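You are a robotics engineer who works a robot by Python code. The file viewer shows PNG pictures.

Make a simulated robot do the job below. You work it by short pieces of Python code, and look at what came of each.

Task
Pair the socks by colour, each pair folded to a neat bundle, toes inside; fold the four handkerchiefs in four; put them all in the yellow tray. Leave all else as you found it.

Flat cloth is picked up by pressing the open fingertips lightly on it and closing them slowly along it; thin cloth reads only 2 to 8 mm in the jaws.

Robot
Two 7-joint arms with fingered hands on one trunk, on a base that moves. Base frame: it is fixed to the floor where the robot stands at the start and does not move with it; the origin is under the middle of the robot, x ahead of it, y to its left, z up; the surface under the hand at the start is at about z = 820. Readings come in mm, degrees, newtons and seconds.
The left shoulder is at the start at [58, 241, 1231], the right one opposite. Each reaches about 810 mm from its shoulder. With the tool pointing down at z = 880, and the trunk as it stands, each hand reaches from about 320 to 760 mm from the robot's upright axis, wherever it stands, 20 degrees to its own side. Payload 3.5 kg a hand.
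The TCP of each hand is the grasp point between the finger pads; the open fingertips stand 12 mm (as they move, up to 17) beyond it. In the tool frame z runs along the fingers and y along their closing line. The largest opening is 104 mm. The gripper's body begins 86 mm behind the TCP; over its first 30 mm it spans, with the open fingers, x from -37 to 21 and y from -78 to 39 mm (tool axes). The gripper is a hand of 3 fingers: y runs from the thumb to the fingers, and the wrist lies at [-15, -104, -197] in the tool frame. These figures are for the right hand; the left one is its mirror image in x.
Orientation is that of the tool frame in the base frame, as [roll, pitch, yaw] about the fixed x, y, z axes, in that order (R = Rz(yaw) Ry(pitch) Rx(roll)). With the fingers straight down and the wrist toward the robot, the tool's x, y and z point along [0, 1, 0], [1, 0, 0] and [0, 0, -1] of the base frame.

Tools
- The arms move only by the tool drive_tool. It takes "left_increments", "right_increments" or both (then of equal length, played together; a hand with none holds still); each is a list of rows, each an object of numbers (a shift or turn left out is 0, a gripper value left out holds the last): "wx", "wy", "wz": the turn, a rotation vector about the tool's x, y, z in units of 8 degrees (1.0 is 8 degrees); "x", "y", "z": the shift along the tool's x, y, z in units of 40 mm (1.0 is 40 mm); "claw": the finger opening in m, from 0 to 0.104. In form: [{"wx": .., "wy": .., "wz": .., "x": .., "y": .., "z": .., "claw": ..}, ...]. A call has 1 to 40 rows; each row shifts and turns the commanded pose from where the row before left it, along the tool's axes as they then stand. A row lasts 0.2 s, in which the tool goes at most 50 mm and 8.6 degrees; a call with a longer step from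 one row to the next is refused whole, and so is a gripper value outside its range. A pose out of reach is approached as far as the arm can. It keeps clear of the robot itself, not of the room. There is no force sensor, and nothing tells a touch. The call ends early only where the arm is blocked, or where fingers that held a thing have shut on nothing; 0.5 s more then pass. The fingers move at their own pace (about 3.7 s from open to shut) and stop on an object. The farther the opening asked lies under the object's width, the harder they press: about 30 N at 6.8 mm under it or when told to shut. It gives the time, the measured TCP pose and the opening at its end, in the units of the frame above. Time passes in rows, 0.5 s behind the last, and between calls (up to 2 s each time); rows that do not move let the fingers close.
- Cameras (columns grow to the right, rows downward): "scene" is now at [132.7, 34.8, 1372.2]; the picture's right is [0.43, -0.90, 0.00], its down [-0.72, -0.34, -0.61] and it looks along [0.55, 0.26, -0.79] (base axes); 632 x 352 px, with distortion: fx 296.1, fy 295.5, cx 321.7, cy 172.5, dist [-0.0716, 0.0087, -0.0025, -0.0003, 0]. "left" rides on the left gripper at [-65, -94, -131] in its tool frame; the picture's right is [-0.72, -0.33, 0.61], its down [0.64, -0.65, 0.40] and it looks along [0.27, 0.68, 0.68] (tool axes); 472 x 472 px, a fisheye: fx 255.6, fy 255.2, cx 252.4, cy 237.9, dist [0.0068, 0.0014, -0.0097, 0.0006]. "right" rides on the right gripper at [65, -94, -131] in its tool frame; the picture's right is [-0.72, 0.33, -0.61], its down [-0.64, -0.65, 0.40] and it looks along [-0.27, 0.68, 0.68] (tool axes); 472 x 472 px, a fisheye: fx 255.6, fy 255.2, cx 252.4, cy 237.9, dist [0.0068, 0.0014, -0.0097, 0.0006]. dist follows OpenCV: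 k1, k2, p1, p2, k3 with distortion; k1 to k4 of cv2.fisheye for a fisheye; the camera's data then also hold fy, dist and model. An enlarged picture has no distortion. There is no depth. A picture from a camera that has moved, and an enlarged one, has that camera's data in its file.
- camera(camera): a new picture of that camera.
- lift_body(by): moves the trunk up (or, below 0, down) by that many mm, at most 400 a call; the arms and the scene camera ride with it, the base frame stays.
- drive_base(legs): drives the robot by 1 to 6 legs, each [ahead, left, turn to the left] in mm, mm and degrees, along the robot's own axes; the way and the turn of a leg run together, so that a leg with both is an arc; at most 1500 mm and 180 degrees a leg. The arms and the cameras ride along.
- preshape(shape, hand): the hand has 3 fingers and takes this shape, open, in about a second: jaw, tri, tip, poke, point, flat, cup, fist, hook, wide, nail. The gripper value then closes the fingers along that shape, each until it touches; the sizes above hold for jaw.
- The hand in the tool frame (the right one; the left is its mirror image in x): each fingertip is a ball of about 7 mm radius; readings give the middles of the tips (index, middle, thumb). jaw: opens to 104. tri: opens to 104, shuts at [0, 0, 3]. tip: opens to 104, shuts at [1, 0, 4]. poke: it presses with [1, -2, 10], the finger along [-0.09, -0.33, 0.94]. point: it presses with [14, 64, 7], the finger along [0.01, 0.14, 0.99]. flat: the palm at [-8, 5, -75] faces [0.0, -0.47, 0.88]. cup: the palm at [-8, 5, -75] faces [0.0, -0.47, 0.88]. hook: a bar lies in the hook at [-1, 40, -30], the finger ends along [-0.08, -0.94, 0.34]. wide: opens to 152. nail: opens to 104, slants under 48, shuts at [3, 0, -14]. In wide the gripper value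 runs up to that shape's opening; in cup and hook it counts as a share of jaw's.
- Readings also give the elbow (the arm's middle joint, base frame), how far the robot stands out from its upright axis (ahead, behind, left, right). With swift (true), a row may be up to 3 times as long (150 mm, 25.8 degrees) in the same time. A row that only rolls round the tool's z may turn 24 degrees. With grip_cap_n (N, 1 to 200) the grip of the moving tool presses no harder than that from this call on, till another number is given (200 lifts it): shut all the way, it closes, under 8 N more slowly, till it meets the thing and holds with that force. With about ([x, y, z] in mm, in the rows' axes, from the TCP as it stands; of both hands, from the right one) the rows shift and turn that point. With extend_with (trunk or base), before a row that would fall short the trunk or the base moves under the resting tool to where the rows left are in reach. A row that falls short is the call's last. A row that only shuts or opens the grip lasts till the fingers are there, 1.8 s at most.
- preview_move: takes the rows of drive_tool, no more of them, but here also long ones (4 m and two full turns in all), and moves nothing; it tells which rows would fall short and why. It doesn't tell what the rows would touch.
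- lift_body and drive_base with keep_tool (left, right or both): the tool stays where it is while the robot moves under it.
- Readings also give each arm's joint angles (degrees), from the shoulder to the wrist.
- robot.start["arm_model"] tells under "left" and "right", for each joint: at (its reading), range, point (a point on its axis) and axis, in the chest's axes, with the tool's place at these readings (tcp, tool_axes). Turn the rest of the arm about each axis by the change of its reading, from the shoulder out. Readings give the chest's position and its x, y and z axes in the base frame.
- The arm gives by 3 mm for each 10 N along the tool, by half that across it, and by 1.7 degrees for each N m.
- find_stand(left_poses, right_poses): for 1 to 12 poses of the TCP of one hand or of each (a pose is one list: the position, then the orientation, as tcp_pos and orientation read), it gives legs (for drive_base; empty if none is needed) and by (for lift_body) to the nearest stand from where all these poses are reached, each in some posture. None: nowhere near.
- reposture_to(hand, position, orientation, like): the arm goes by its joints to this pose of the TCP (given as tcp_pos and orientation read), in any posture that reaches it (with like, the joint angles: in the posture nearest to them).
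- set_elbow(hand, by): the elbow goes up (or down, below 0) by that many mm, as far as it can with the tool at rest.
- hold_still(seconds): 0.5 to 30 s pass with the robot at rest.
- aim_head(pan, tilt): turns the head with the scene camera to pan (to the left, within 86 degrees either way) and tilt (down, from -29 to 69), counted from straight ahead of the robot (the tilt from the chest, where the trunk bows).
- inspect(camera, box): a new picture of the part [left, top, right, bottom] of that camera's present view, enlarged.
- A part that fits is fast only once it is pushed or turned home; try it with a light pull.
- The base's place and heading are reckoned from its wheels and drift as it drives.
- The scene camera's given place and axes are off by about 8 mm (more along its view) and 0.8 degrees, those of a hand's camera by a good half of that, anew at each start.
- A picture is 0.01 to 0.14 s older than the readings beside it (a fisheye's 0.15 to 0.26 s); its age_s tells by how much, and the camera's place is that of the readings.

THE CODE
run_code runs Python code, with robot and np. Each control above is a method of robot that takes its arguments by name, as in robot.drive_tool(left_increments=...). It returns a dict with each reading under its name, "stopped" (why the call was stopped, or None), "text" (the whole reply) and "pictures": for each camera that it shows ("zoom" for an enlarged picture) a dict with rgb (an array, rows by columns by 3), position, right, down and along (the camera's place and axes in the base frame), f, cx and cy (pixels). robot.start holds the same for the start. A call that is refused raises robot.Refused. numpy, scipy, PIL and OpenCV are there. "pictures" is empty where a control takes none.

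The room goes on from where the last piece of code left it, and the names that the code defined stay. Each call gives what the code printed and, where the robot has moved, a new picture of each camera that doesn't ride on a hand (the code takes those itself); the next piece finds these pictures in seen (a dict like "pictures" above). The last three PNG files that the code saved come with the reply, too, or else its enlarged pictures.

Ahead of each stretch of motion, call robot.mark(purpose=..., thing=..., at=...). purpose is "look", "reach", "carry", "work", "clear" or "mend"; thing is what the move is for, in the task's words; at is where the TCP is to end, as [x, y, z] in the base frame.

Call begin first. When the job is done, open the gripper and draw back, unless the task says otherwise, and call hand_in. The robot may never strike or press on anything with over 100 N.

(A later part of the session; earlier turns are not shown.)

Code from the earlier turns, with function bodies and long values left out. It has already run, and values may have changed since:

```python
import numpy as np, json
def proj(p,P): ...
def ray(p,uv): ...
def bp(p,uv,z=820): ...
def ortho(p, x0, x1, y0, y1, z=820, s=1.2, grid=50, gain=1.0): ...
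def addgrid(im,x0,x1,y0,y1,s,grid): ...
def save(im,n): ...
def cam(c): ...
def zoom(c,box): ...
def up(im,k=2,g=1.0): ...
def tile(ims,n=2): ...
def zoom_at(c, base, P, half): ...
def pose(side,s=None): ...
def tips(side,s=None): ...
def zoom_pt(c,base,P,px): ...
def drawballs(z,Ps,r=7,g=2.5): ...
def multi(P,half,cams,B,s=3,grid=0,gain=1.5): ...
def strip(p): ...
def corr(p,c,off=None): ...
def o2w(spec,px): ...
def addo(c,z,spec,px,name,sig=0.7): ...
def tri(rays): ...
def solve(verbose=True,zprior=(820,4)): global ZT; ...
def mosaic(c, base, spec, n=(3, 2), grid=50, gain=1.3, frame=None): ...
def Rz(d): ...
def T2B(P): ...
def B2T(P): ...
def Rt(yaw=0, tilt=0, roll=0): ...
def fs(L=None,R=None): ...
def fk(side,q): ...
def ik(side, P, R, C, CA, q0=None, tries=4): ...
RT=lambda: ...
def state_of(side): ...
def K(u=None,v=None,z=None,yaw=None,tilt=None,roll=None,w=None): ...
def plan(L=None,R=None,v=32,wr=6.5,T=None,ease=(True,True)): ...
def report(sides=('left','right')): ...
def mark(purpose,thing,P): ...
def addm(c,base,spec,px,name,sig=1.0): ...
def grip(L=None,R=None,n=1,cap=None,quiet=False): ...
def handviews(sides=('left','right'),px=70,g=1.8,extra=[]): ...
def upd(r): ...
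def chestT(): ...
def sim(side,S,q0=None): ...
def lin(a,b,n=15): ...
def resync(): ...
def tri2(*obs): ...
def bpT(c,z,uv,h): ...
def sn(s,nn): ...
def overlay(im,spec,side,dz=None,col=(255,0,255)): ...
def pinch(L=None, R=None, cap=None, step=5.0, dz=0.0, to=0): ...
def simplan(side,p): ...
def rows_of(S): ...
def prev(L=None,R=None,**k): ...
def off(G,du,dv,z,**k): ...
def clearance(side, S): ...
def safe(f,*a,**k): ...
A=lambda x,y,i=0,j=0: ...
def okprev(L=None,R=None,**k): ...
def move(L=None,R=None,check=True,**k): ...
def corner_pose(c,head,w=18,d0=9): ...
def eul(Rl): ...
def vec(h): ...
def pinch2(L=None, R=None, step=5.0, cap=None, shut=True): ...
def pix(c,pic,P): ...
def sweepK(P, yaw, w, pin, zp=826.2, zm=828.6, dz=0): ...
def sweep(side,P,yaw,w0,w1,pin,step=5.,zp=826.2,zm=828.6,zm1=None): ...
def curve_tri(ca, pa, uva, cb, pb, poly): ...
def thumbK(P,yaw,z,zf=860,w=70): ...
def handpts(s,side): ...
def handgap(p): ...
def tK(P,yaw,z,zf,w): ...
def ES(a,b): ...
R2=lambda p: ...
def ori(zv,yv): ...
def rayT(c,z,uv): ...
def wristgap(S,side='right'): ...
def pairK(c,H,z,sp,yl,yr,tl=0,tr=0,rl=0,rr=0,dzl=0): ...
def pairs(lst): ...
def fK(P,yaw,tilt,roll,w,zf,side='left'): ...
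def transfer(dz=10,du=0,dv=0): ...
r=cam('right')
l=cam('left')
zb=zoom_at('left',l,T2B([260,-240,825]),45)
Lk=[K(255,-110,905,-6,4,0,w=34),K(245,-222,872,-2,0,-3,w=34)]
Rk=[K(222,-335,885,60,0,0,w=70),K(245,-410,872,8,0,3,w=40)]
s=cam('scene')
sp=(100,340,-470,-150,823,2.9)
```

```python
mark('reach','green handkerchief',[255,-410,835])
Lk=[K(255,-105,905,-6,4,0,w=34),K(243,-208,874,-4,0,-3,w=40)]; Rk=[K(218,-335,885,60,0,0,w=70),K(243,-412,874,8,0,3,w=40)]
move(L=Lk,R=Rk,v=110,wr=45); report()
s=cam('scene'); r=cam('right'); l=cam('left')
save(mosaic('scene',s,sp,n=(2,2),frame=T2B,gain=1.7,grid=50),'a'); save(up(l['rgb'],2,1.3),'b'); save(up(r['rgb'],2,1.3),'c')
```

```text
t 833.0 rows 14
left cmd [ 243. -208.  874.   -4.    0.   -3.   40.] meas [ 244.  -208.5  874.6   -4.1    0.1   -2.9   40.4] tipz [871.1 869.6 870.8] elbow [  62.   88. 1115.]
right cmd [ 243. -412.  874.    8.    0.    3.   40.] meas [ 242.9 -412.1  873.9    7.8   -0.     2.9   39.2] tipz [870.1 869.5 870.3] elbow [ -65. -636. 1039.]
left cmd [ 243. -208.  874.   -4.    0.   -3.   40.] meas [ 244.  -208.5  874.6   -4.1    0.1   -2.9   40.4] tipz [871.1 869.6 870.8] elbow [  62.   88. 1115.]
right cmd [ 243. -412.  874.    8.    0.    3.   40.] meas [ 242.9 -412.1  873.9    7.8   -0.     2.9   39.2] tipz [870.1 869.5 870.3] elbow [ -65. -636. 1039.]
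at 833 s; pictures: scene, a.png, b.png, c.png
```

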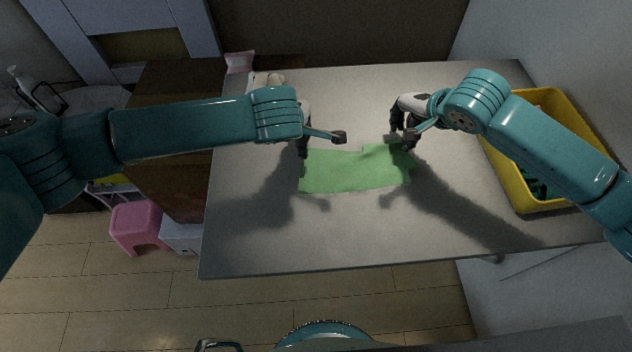

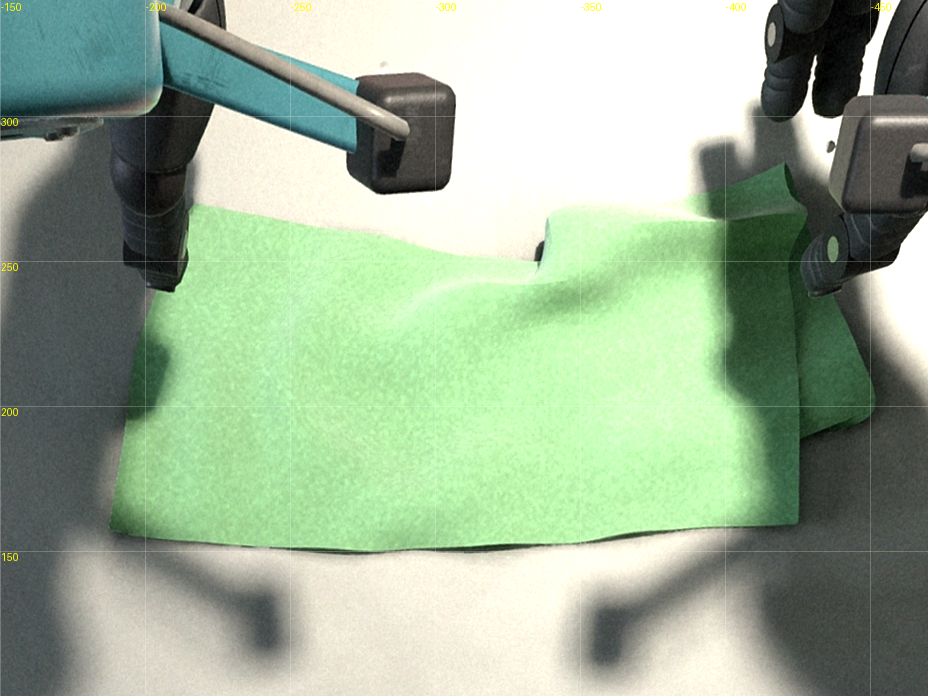

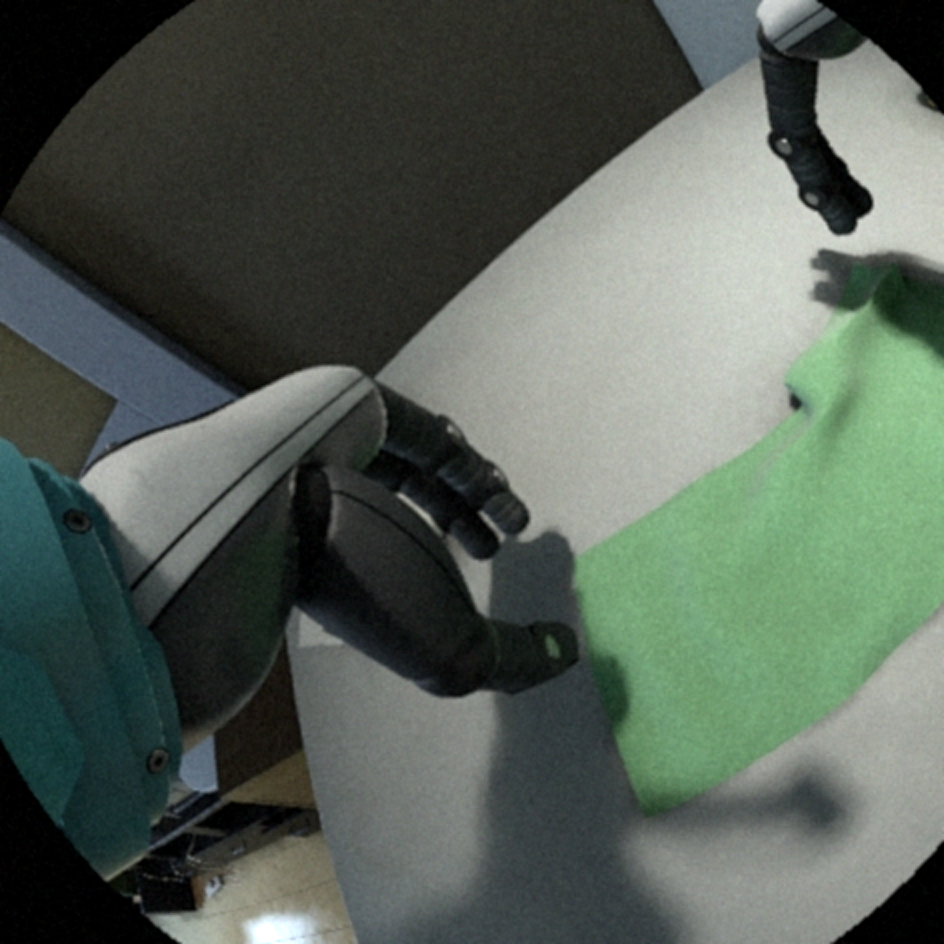

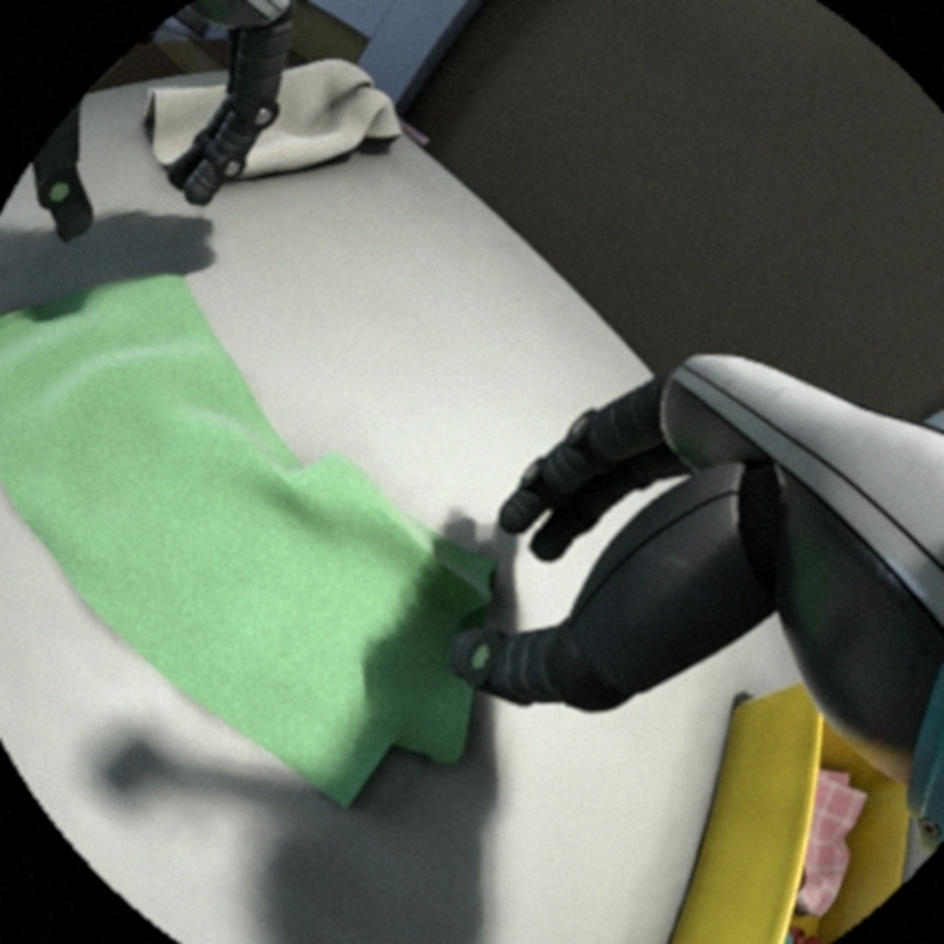

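```python
Lk=[K(248.5,-229,848,-13,1,-5,w=31),K(248.5,-230,831.0,-13,1,-5)]; Rk=[K(253,-406,850,13,1,5,w=31),K(253,-405,831.0,13,1,5)]
g=handgap(plan(L=Lk,R=Rk)); print(g)
if g.min()>20:
    move(L=Lk,R=Rk,v=50); report()
    mark('work','green handkerchief',[268,-402,831])
    pinch(L=0.8,R=0.8,cap=14,step=4); report()
    s=cam('scene'); r=cam('right'); l=cam('left')
    save(mosaic('scene',s,sp,n=(2,2),frame=T2B,gain=1.7,grid=50),'a'); save(up(l['rgb'],2,1.3),'b'); save(up(r['rgb'],2,1.3),'c')
```

```text
[58. 62. 66. 66. 65.]
t 834.4 rows 4
left cmd [ 248.5 -230.   831.   -13.     1.    -5.    31. ] meas [ 249.2 -230.9  833.   -13.2    1.1   -4.8   30.8] tipz [830.  827.7 828.8] elbow [  57.   77. 1098.]
right cmd [ 253. -405.  831.   13.    1.    5.   31.] meas [ 252.8 -405.2  833.    12.9    1.     4.9   32.2] tipz [830.1 829.1 829.4] elbow [ -69. -628. 1030.]
left cmd [ 248.5 -230.   831.   -13.     1.    -5.    31. ] meas [ 249.2 -230.9  833.   -13.2    1.1   -4.8   30.8] tipz [830.  827.7 828.8] elbow [  57.   77. 1098.]
right cmd [ 253. -405.  831.   13.    1.    5.   31.] meas [ 252.8 -405.2  833.    12.9    1.     4.9   32.2] tipz [830.1 829.1 829.4] elbow [ -69. -628. 1030.]
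t 836.7
left cmd [ 260.6 -232.8  831.   -13.     1.    -5.     0. ] meas [ 260.8 -233.3  832.3  -13.2    1.2   -4.8    7.4] tipz [830.2 829.3 832.7] elbow [  58.   71. 1099.]
right cmd [ 265.1 -402.2  831.    13.     1.     5.     0. ] meas [ 264.2 -402.5  831.7   12.9    1.     4.9    7. ] tipz [829.7 829.  830.4] elbow [ -59. -623. 1032.]
left cmd [ 260.6 -232.8  831.   -13.     1.    -5.     0. ] meas [ 260.8 -233.3  832.3  -13.2    1.2   -4.8    7.4] tipz [830.2 829.3 832.7] elbow [  58.   71. 1099.]
right cmd [ 265.1 -402.2  831.    13.     1.     5.     0. ] meas [ 264.2 -402.5  831.7   12.9    1.     4.9    7. ] tipz [829.7 829.  830.4] elbow [ -59. -623. 1032.]
at 837 s; pictures: scene, a.png, b.png, c.png
```

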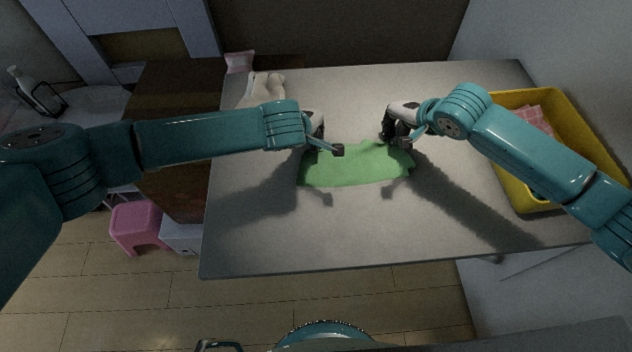

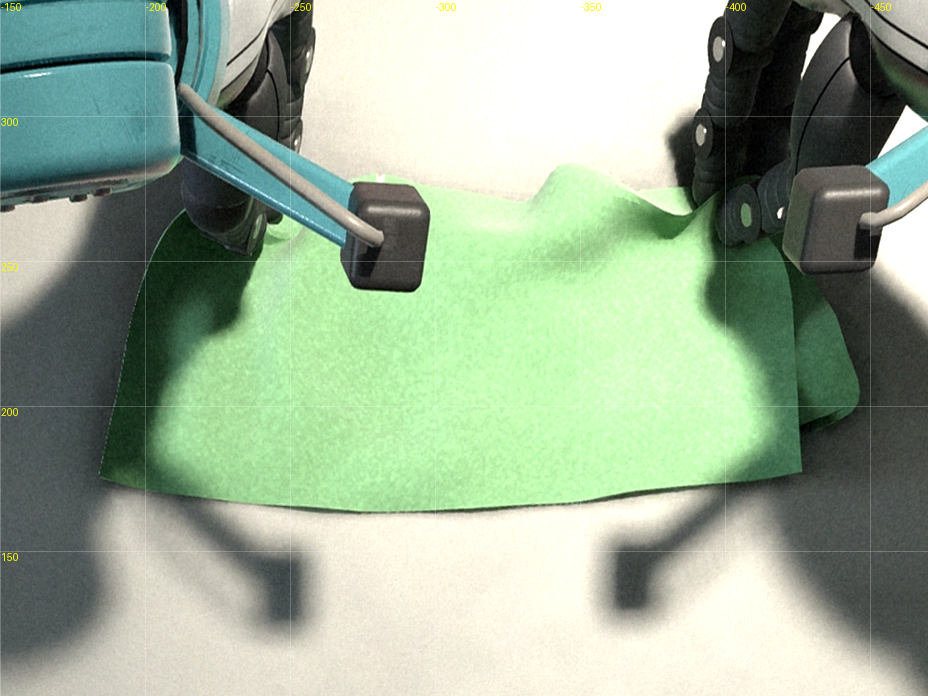

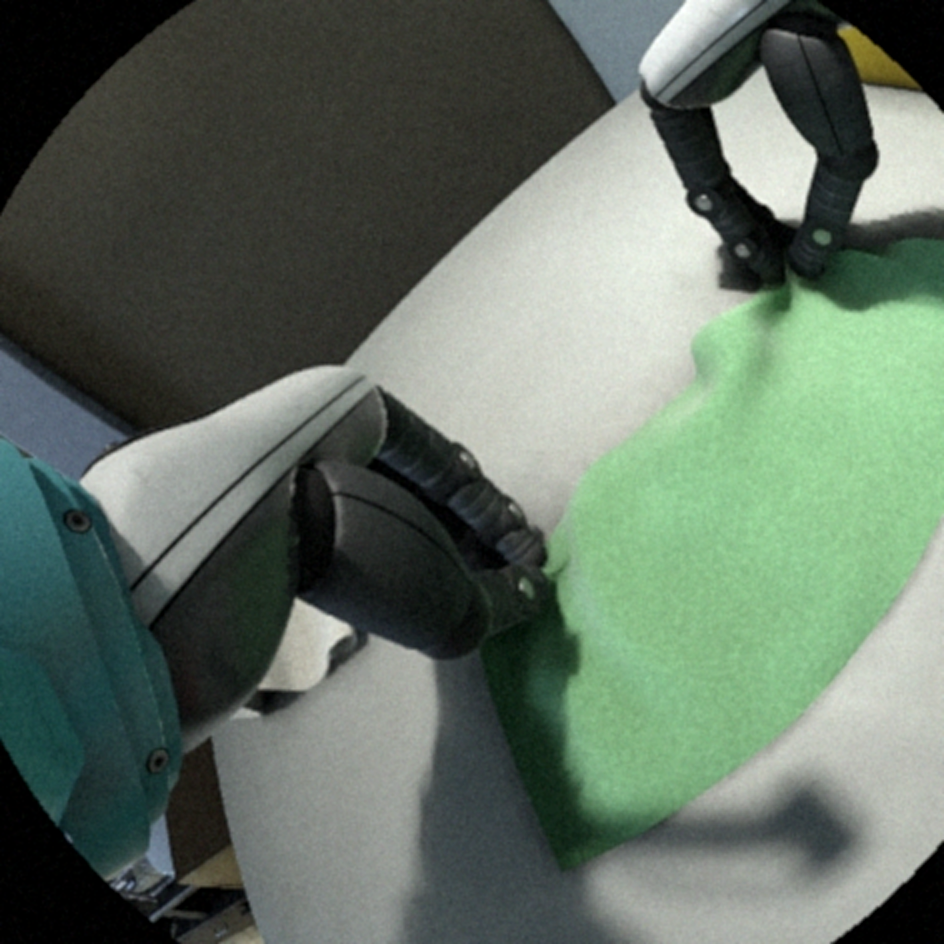

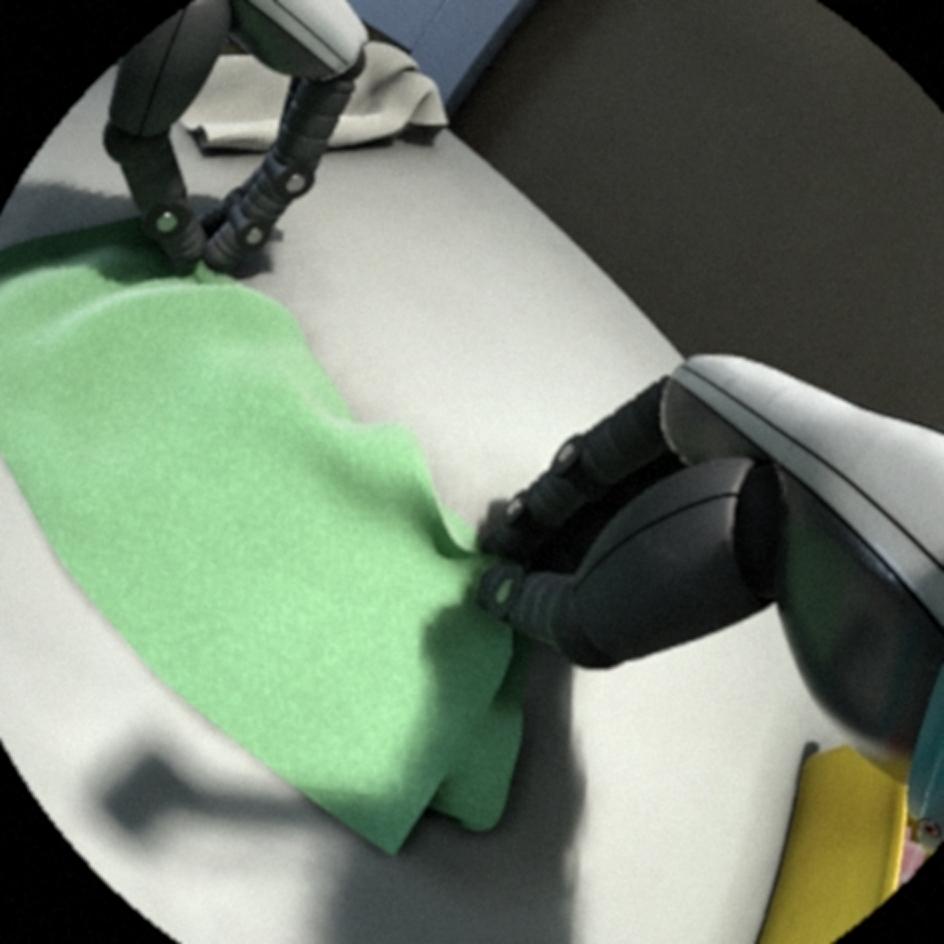

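```python
move(L=[K(261,-228,856,-9,1,-4)],R=[K(265,-407,856,10,1,4)],v=35); report()
Lk=[K(250,-219,900,-4,0,-3),K(215,-215,942,-3,0,-3)]; Rk=[K(254,-412,900,6,0,3),K(219,-413,942,5,0,3)]
move(L=Lk,R=Rk,v=70); report()
s=cam('scene'); r=cam('right'); l=cam('left')
save(up(s['rgb'],2,1.2),'a'); save(up(l['rgb'],2,1.3),'b'); save(up(r['rgb'],2,1.3),'c')
```

```text
t 838.2 rows 3
left cmd [ 261. -228.  856.   -9.    1.   -4.    0.] meas [ 260.9 -228.6  856.2   -9.     1.    -3.9    3.8] tipz [853.8 853.7 855.3] elbow [  62.   73. 1107.]
right cmd [ 265. -407.  856.   10.    1.    4.    0.] meas [ 264.4 -407.4  856.3    9.9    0.9    3.8    2.4] tipz [853.2 853.9 855. ] elbow [ -57. -626. 1037.]
left cmd [ 261. -228.  856.   -9.    1.   -4.    0.] meas [ 260.9 -228.6  856.2   -9.     1.    -3.9    3.8] tipz [853.8 853.7 855.3] elbow [  62.   73. 1107.]
right cmd [ 265. -407.  856.   10.    1.    4.    0.] meas [ 264.4 -407.4  856.3    9.9    0.9    3.8    2.4] tipz [853.2 853.9 855. ] elbow [ -57. -626. 1037.]
t 839.9 rows 3
left cmd [ 215. -215.  942.   -3.    0.   -3.    0.] meas [ 215.  -216.   942.4   -3.2    0.1   -2.9    2.6] tipz [939.9 939.2 942.1] elbow [  72.   92. 1144.]
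right cmd [ 219. -413.  942.    5.    0.    3.    0.] meas [ 218.  -413.7  942.5    5.    -0.     3.     0.2] tipz [938.6 938.1 940.9] elbow [ -60. -651. 1059.]
left cmd [ 215. -215.  942.   -3.    0.   -3.    0.] meas [ 215.  -216.   942.4   -3.2    0.1   -2.9    2.6] tipz [939.9 939.2 942.1] elbow [  72.   92. 1144.]
right cmd [ 219. -413.  942.    5.    0.    3.    0.] meas [ 218.  -413.7  942.5    5.    -0.     3.     0.2] tipz [938.6 938.1 940.9] elbow [ -60. -651. 1059.]
at 841 s; pictures: scene, a.png, b.png, c.png
```

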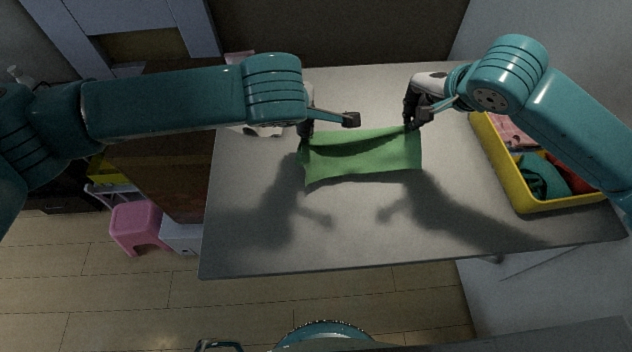

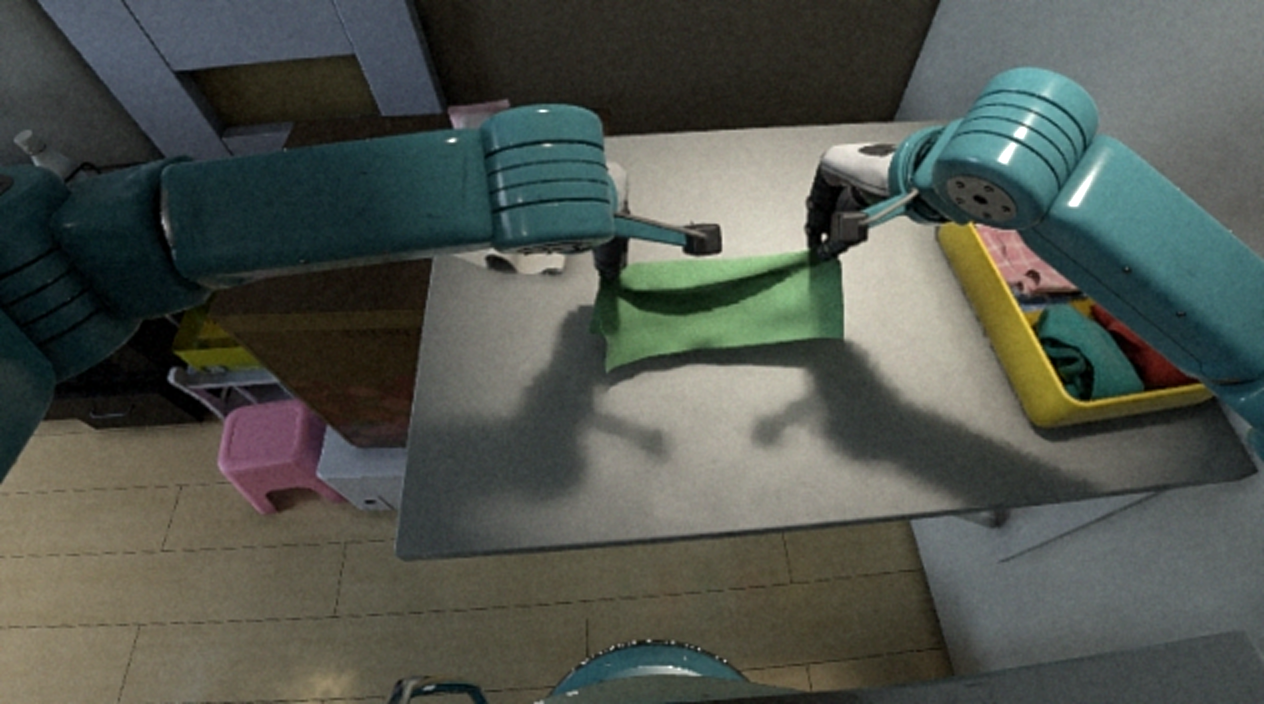

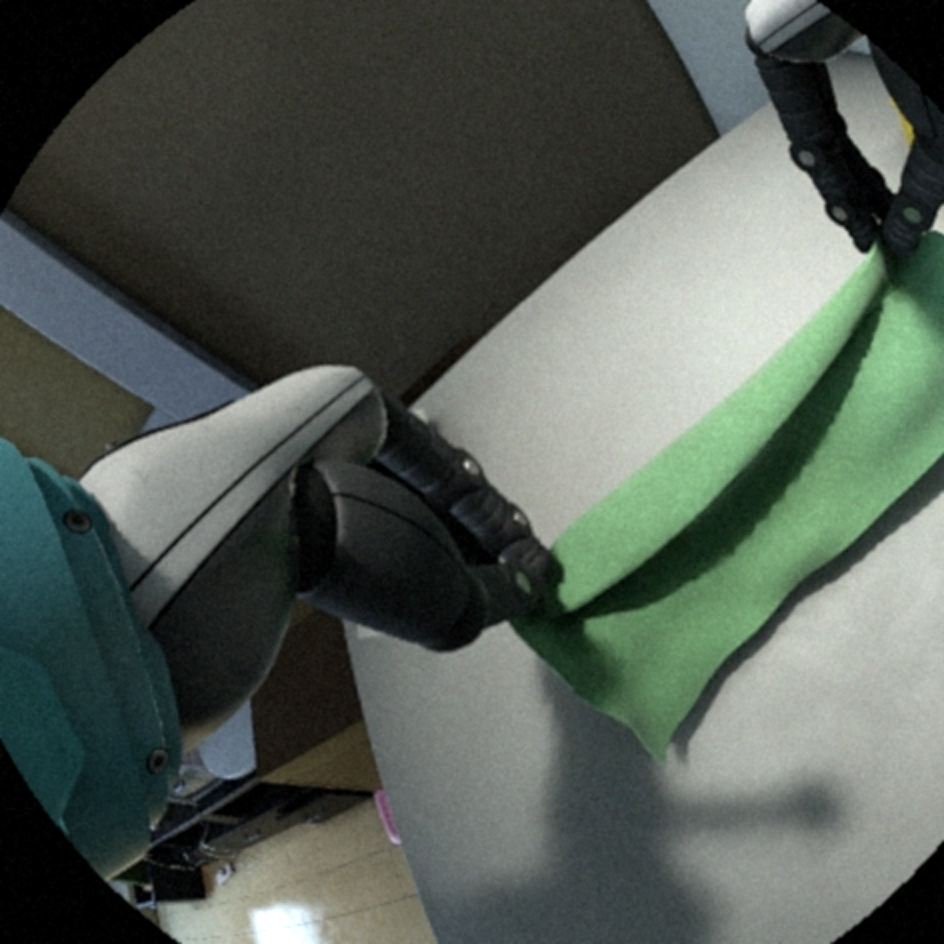

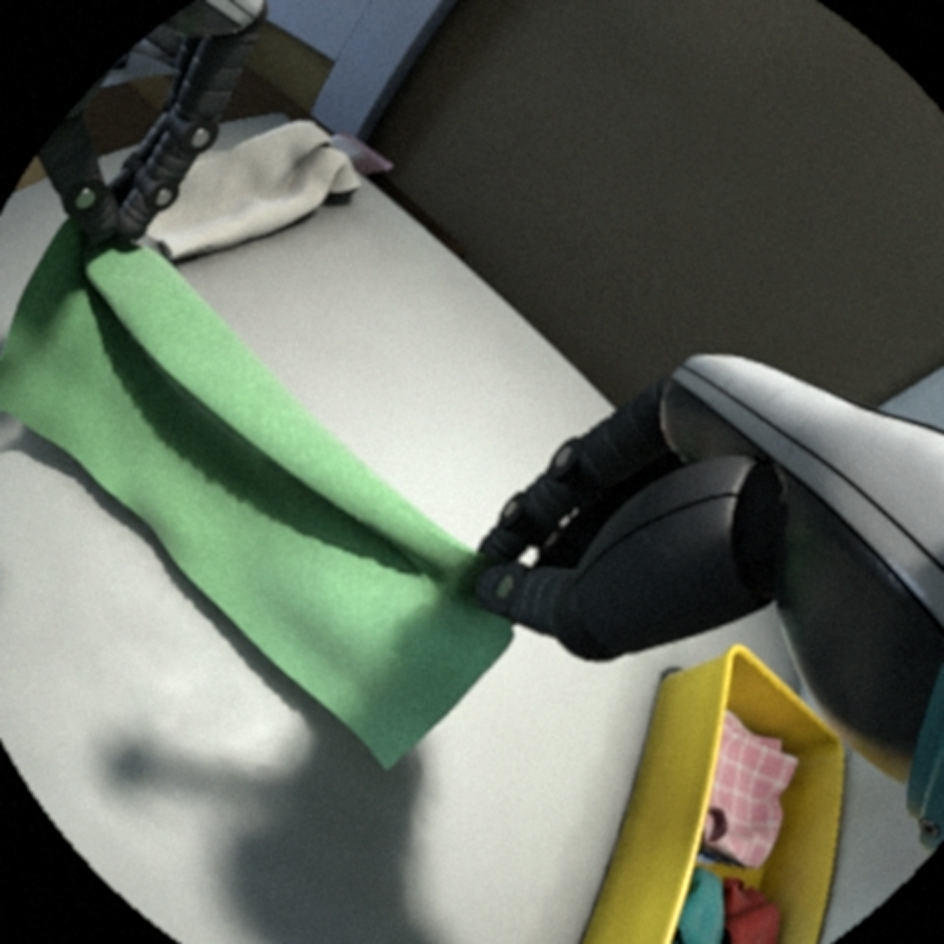

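```python
za=zoom_at('scene',s,T2B([200,-215,890]),42); zb=zoom_at('scene',s,T2B([205,-425,890]),42)
save(up(za['rgb'],2,1.8),'a'); save(up(zb['rgb'],2,1.8),'b')
print('C4',tri2(('scene',s,(608/2,371/2)),('left',l,(664/2,760/2))))
print('C3',tri2(('scene',s,(843/2,338/2)),('right',r,(388/2,768/2))))
```

```text
C4 (array([ 148.2, -204.3,  866.2]), np.float64(1.2))
C3 (array([ 157.2, -431.5,  879.4]), np.float64(0.0))
at 841 s; pictures: a.png, b.png
```

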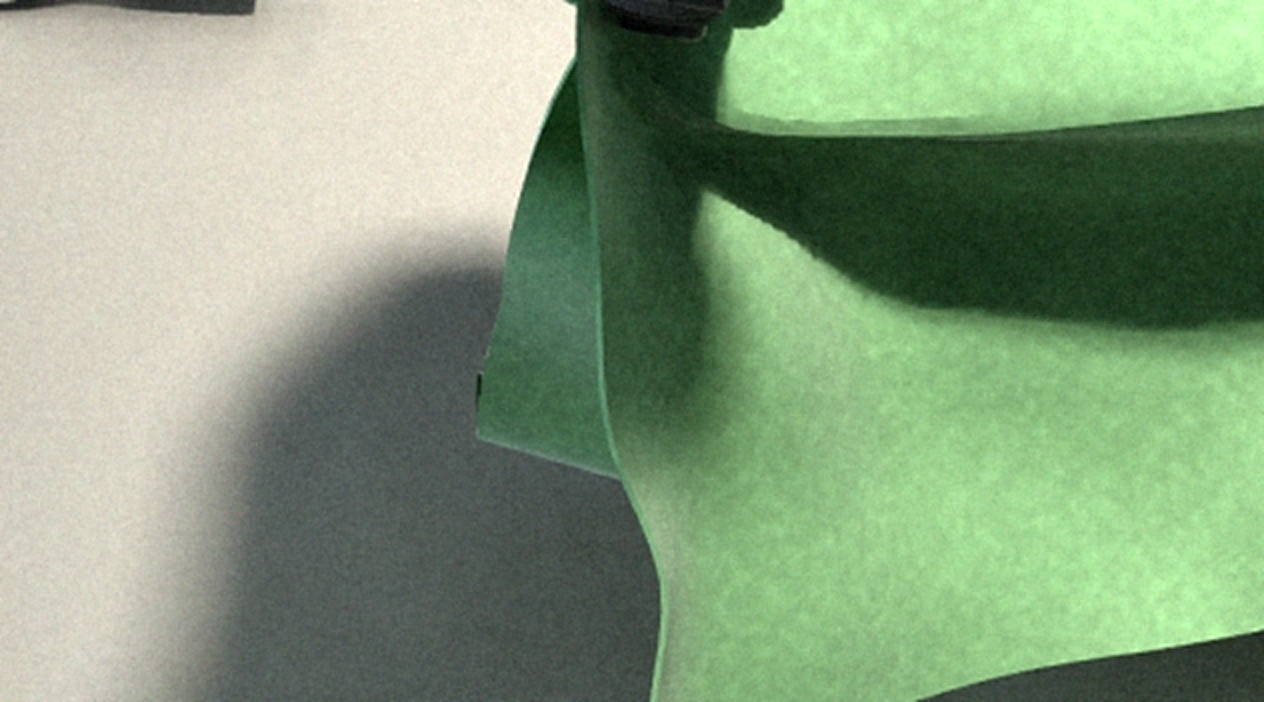

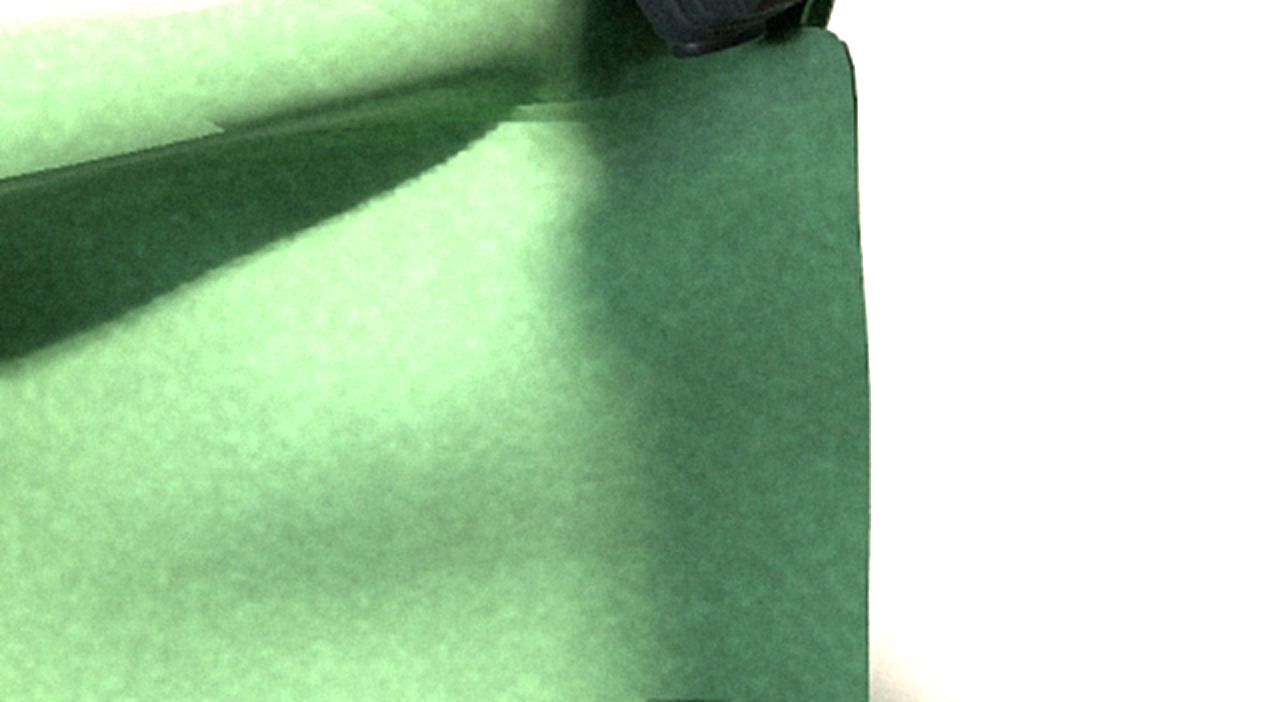

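```python
H=2; d=np.array([np.cos(np.radians(H)),np.sin(np.radians(H))]); c1=np.array([217,-315.])
L2,R2_=pairs([(c1+d*s_+[0,-3*f],H,z_,sp_,H-4,H+4,t_,t_,-3,3) for s_,z_,t_,sp_,f in ((8,920,-2,202,0),(36,900,-5,203,.3),(60,875,-8,203,.6),(80,852,-10,203,1),(96,838,-10,203,1))])
prev(L=L2,R=R2_)
move(L=L2,R=R2_,v=65); report()
s=cam('scene'); l=cam('left'); r=cam('right')
sp=(150,380,-470,-160,823,3.0)
save(mosaic('scene',s,sp,n=(2,2),frame=T2B,gain=1.6,grid=50),'a'); save(up(l['rgb'],2,1.2),'b'); save(up(r['rgb'],2,1.2),'c')
```

```text
6 rows ['every row is in reach']
right max err 0.4 elbow v min -650.0 end [   1. -574. 1052.] q [ 52.  28. -49.  74.  39. -68.  28.]
t 842.7 rows 6
left cmd [ 309.4 -213.2  838.    -2.   -10.    -3.     0. ] meas [ 309.  -213.8  838.5   -2.   -10.1   -3.     0.8] tipz [835.  834.2 837.3] elbow [  69.   24. 1115.]
right cmd [ 316.5 -416.1  838.     6.   -10.     3.     0. ] meas [ 314.9 -416.   838.3    5.9   -9.8    3.     0.2] tipz [833.  833.1 837.4] elbow [  -1. -574. 1051.]
left cmd [ 309.4 -213.2  838.    -2.   -10.    -3.     0. ] meas [ 309.  -213.8  838.5   -2.   -10.1   -3.     0.8] tipz [835.  834.2 837.3] elbow [  69.   24. 1115.]
right cmd [ 316.5 -416.1  838.     6.   -10.     3.     0. ] meas [ 314.9 -416.   838.3    5.9   -9.8    3.     0.2] tipz [833.  833.1 837.4] elbow [  -1. -574. 1051.]
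at 843 s; pictures: scene, a.png, b.png, c.png
```

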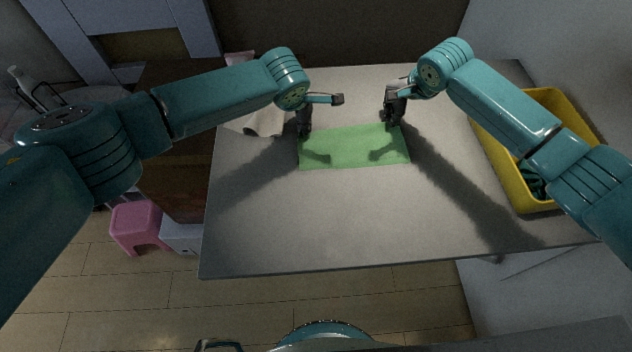

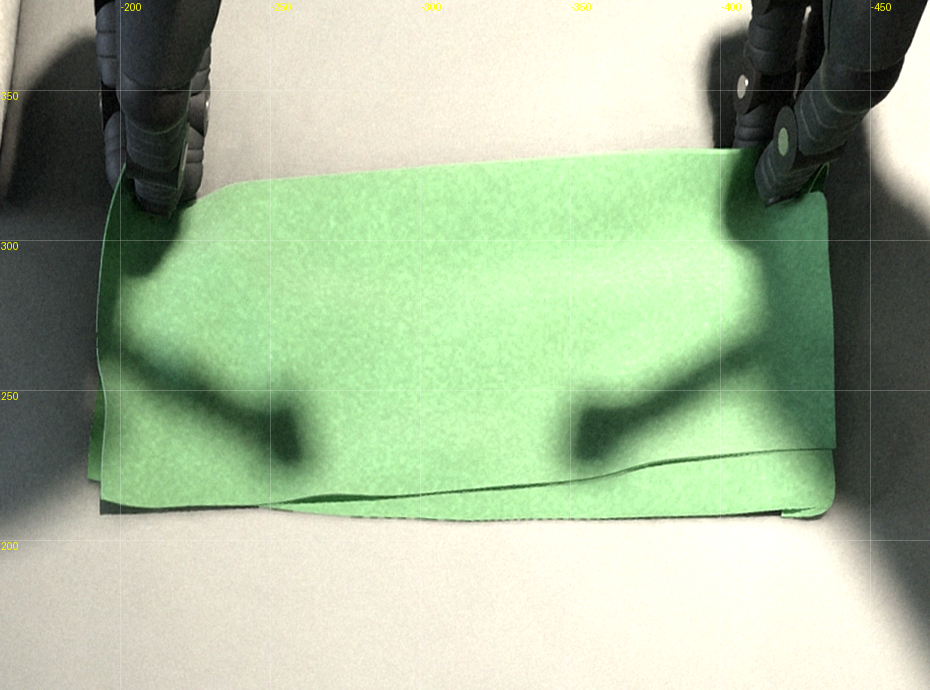

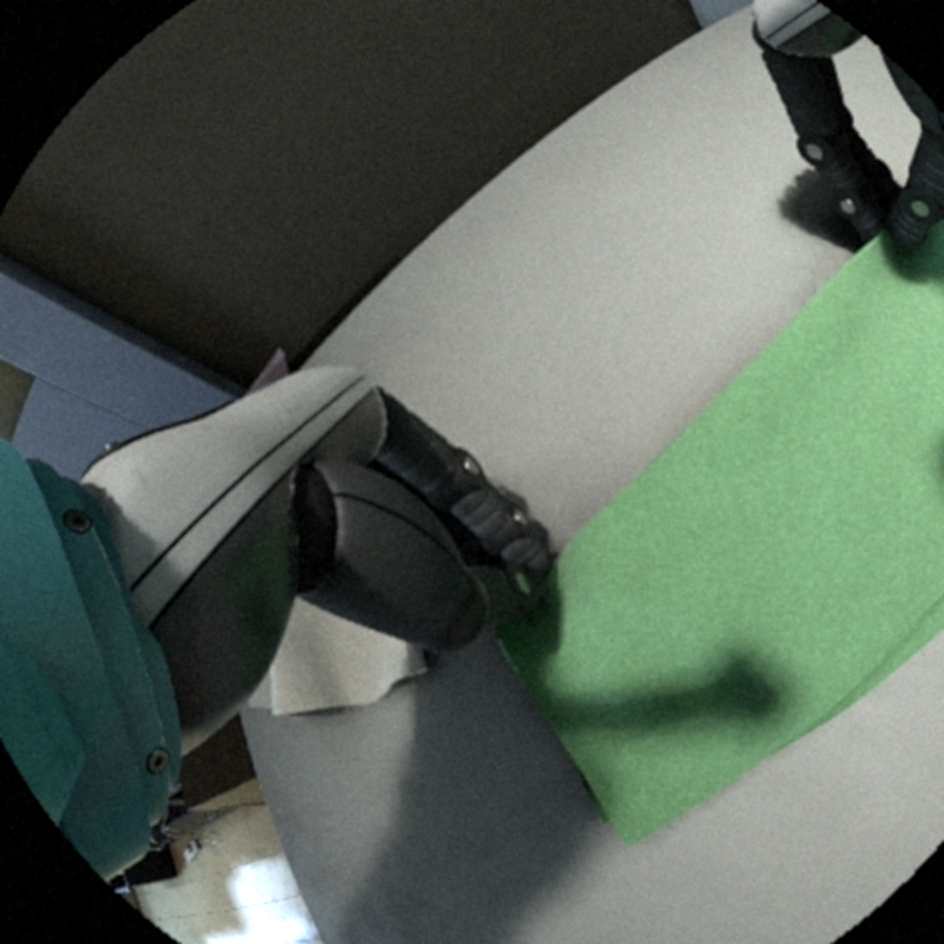

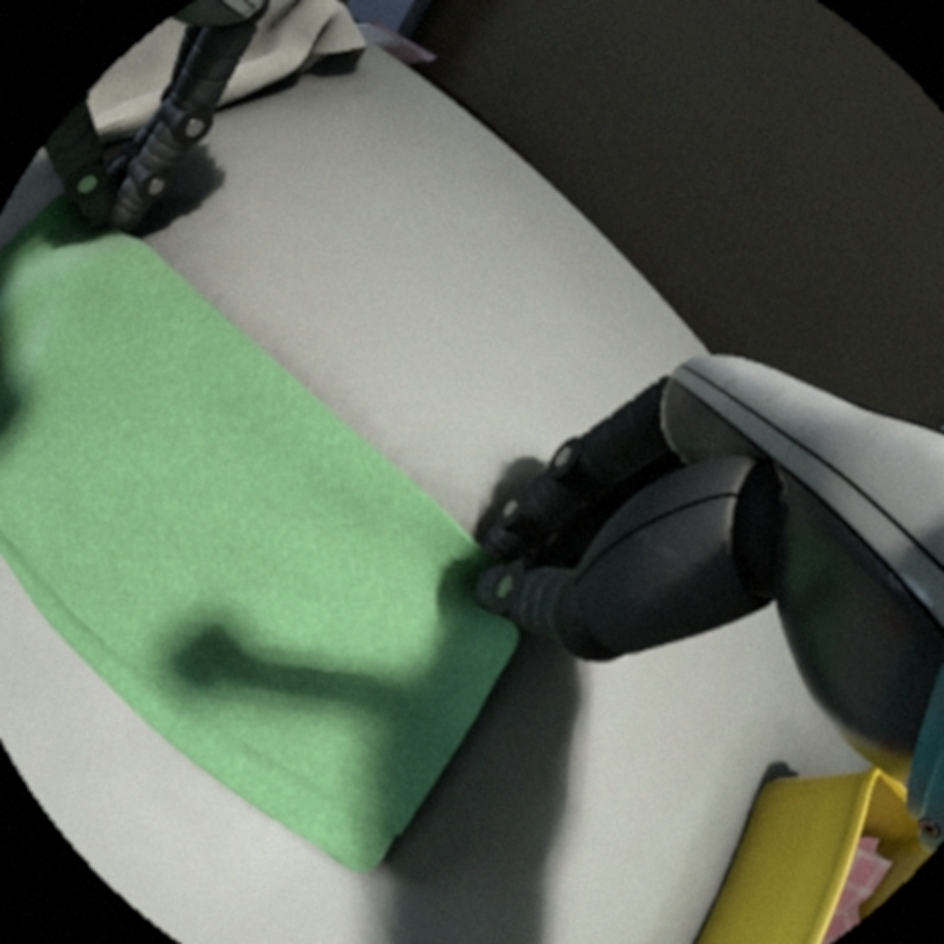

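```python
mark('clear','green handkerchief',[310,-315,860])
move(L=[K(310,-213.2,834,-2,-4,-2)],R=[K(316,-416,831.8,6,0,2)],v=30)
pinch2(L=(-1,26),R=(1,28)); report()
s=cam('scene'); l=cam('left'); r=cam('right')
save(mosaic('scene',s,sp,n=(2,2),frame=T2B,gain=1.6,grid=50),'a')
```

```text
t 843.8 rows 3
left cmd [ 310.  -213.2  834.    -2.    -4.    -2.     0. ] meas [ 310.2 -214.3  834.6   -1.9   -4.    -2.     0.8] tipz [831.5 831.  833.1] elbow [  66.   33. 1109.]
right cmd [ 316.  -416.   831.8    6.     0.     2.     0. ] meas [ 315.3 -416.1  832.6    5.8   -0.1    1.8    0.2] tipz [828.5 828.4 830.9] elbow [ -27. -590. 1035.]
t 845.5
left cmd [ 323.  -213.7  834.    -2.    -4.    -2.    26. ] meas [ 323.2 -214.2  834.6   -1.9   -4.    -2.    24.6] tipz [829.3 828.8 833.1] elbow [  67.   24. 1110.]
right cmd [ 302.1 -417.5  831.8    6.     0.     2.    28. ] meas [ 301.6 -417.9  832.7    5.8   -0.2    1.8   32.6] tipz [829.  828.2 829.8] elbow [ -36. -599. 1032.]
left cmd [ 323.  -213.7  834.    -2.    -4.    -2.    26. ] meas [ 323.2 -214.2  834.6   -1.9   -4.    -2.    24.6] tipz [829.3 828.8 833.1] elbow [  67.   24. 1110.]
right cmd [ 302.1 -417.5  831.8    6.     0.     2.    28. ] meas [ 301.6 -417.9  832.7    5.8   -0.2    1.8   32.6] tipz [829.  828.2 829.8] elbow [ -36. -599. 1032.]
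at 846 s; pictures: scene, a.png
```

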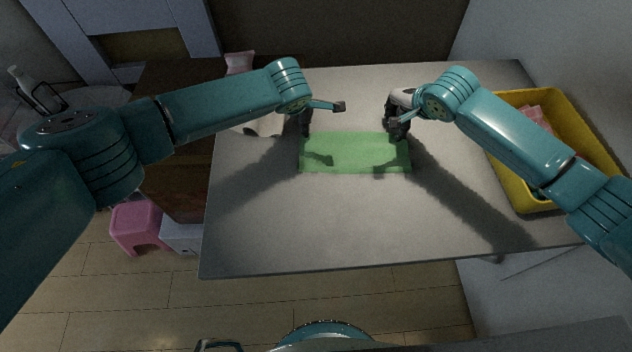

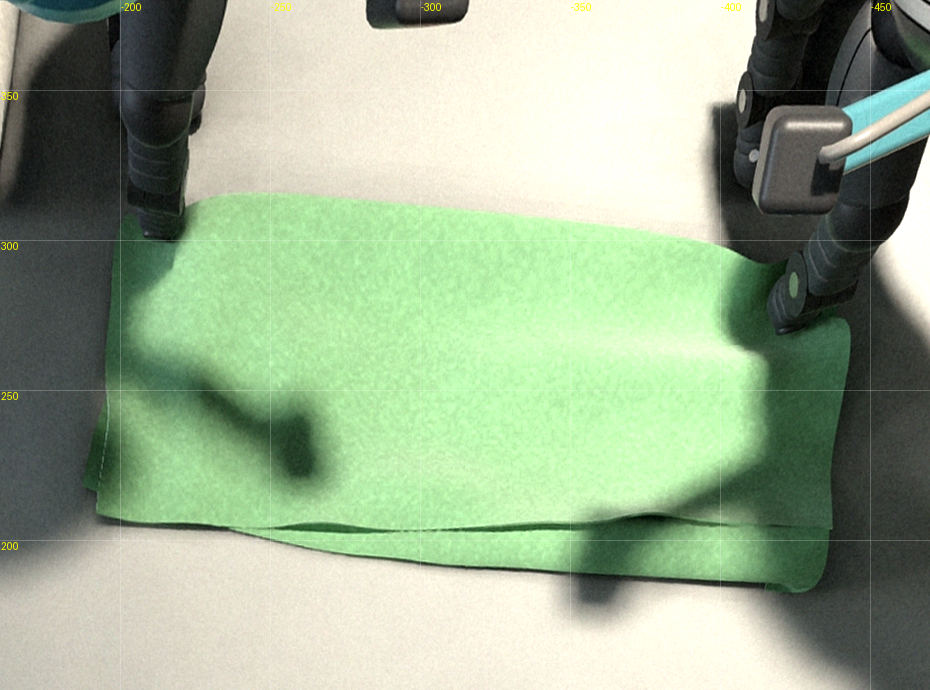

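```python
Lk=[K(z=862,w=30),K(280,-105,912,-5,5,0,w=34),K(255,-30,925,-10,12,0,w=34)]
Rk=[K(z=862,w=32),K(296,-370,880,48,0,0,w=50),K(290,-312,862,85,1.5,0,58)]
print(handgap(plan(L=Lk,R=Rk)).min()); prev(L=Lk,R=Rk)
mark('reach','green handkerchief',[290,-312,831])
try: move(L=Lk,R=Rk,v=110,wr=45)
except RuntimeError:
    resync(); move(L=Lk,R=Rk,v=110,wr=45)
report()
s=cam('scene'); r=cam('right')
save(mosaic('scene',s,sp,n=(2,2),frame=T2B,gain=1.6,grid=50),'a'); save(mosaic('right',r,sp,n=(2,2),frame=T2B,gain=1.4,grid=50),'b')
```

```text
52.0
15 rows ['every row is in reach']
right max err 0.4 elbow v min -611.0 end [  38. -531. 1080.] q [ 62.  19. -55.  57.  86. -69. -64.]
t 850.5 rows 23
left cmd [255. -30. 925. -10.  12.   0.  34.] meas [254.6 -30.5 925.4  -9.8  12.    0.3  32.4] tipz [926.5 926.8 918. ] elbow [ -16.  248. 1157.]
right cmd [ 290.  -312.   862.    85.     1.5    0.    58. ] meas [ 289.9 -312.5  862.4   84.9    1.4    0.    57.2] tipz [859.4 859.6 859.1] elbow [  38. -530. 1078.]
left cmd [255. -30. 925. -10.  12.   0.  34.] meas [254.6 -30.5 925.4  -9.8  12.    0.3  32.4] tipz [926.5 926.8 918. ] elbow [ -16.  248. 1157.]
right cmd [ 290.  -312.   862.    85.     1.5    0.    58. ] meas [ 289.9 -312.5  862.4   84.9    1.4    0.    57.2] tipz [859.4 859.6 859.1] elbow [  38. -530. 1078.]
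at 851 s; pictures: scene, a.png, b.png
```

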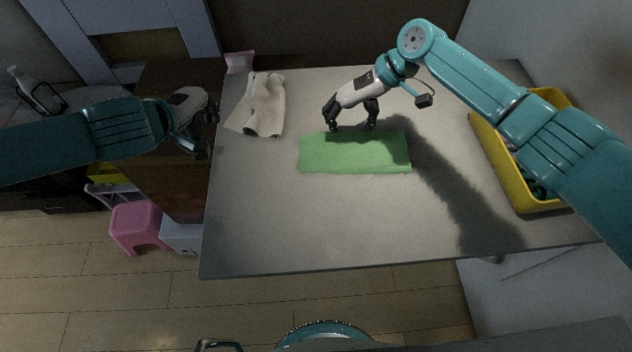

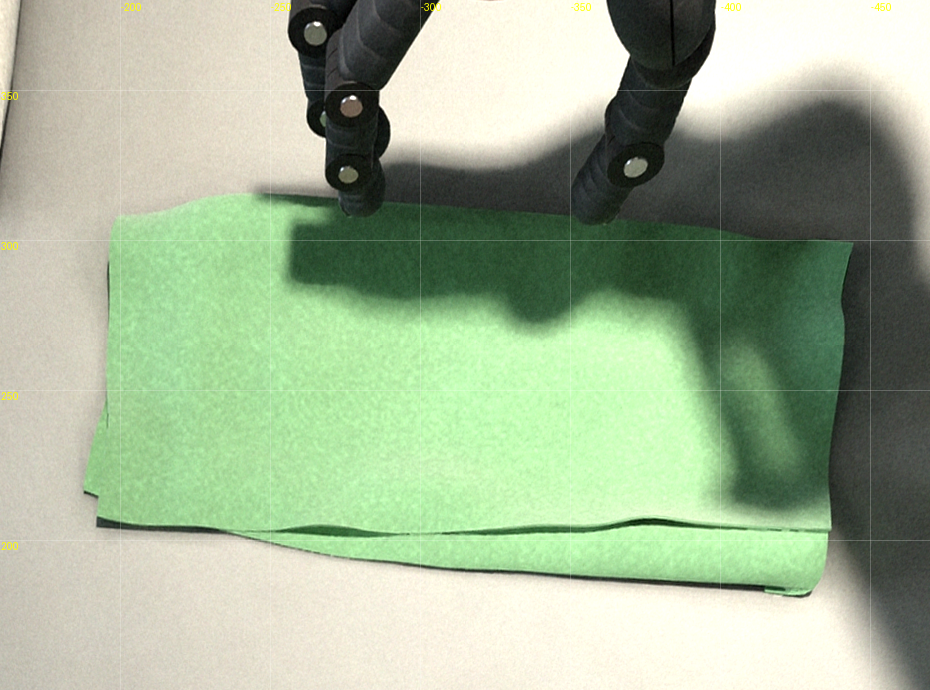

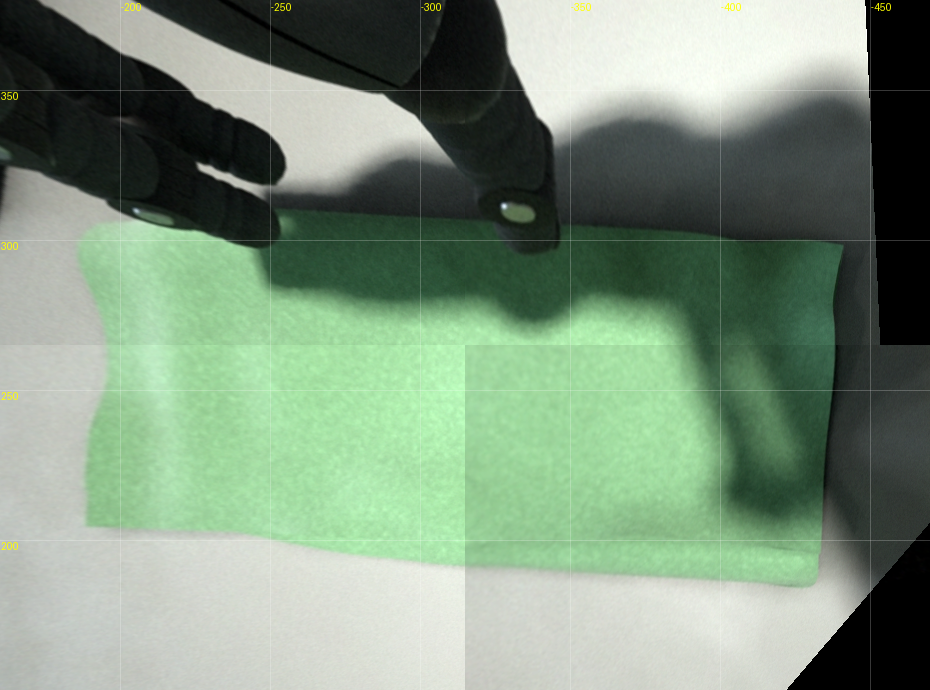

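```python
move(R=[K(290,-311,842,86,1.5,0),K(290,-311,831.0,86,1.5,0)],v=50); report()
mark('work','green handkerchief',[290,-311,831])
pinch(R=0,cap=14,step=4); report()
s=cam('scene'); r=cam('right')
save(mosaic('scene',s,sp,n=(2,2),frame=T2B,gain=1.6,grid=50),'a'); save(up(r['rgb'],2,1.3),'b')
```

```text
t 851.5 rows 3
right cmd [ 290.  -311.   831.    86.     1.5    0.    58. ] meas [ 289.8 -311.4  833.5   85.9    1.3    0.1   57.4] tipz [830.4 830.6 829.9] elbow [  38. -516. 1072.]
left cmd [255. -30. 925. -10.  12.   0.  34.] meas [254.3 -30.5 926.   -9.8  12.    0.3  32.4] tipz [927.1 927.4 918.6] elbow [ -15.  247. 1157.]
right cmd [ 290.  -311.   831.    86.     1.5    0.    58. ] meas [ 289.8 -311.4  833.5   85.9    1.3    0.1   57.4] tipz [830.4 830.6 829.9] elbow [  38. -516. 1072.]
t 856.7
right cmd [ 290.  -311.   831.    86.     1.5    0.     0. ] meas [ 289.6 -311.7  831.6   85.9    1.4    0.1   10.4] tipz [828.8 829.8 830.8] elbow [  38. -516. 1071.]
left cmd [255. -30. 925. -10.  12.   0.  34.] meas [255.3 -30.8 925.7  -9.8  12.    0.3  32.4] tipz [926.8 927.1 918.3] elbow [ -15.  247. 1157.]
right cmd [ 290.  -311.   831.    86.     1.5    0.     0. ] meas [ 289.6 -311.7  831.6   85.9    1.4    0.1   10.4] tipz [828.8 829.8 830.8] elbow [  38. -516. 1071.]
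at 857 s; pictures: scene, a.png, b.png
```

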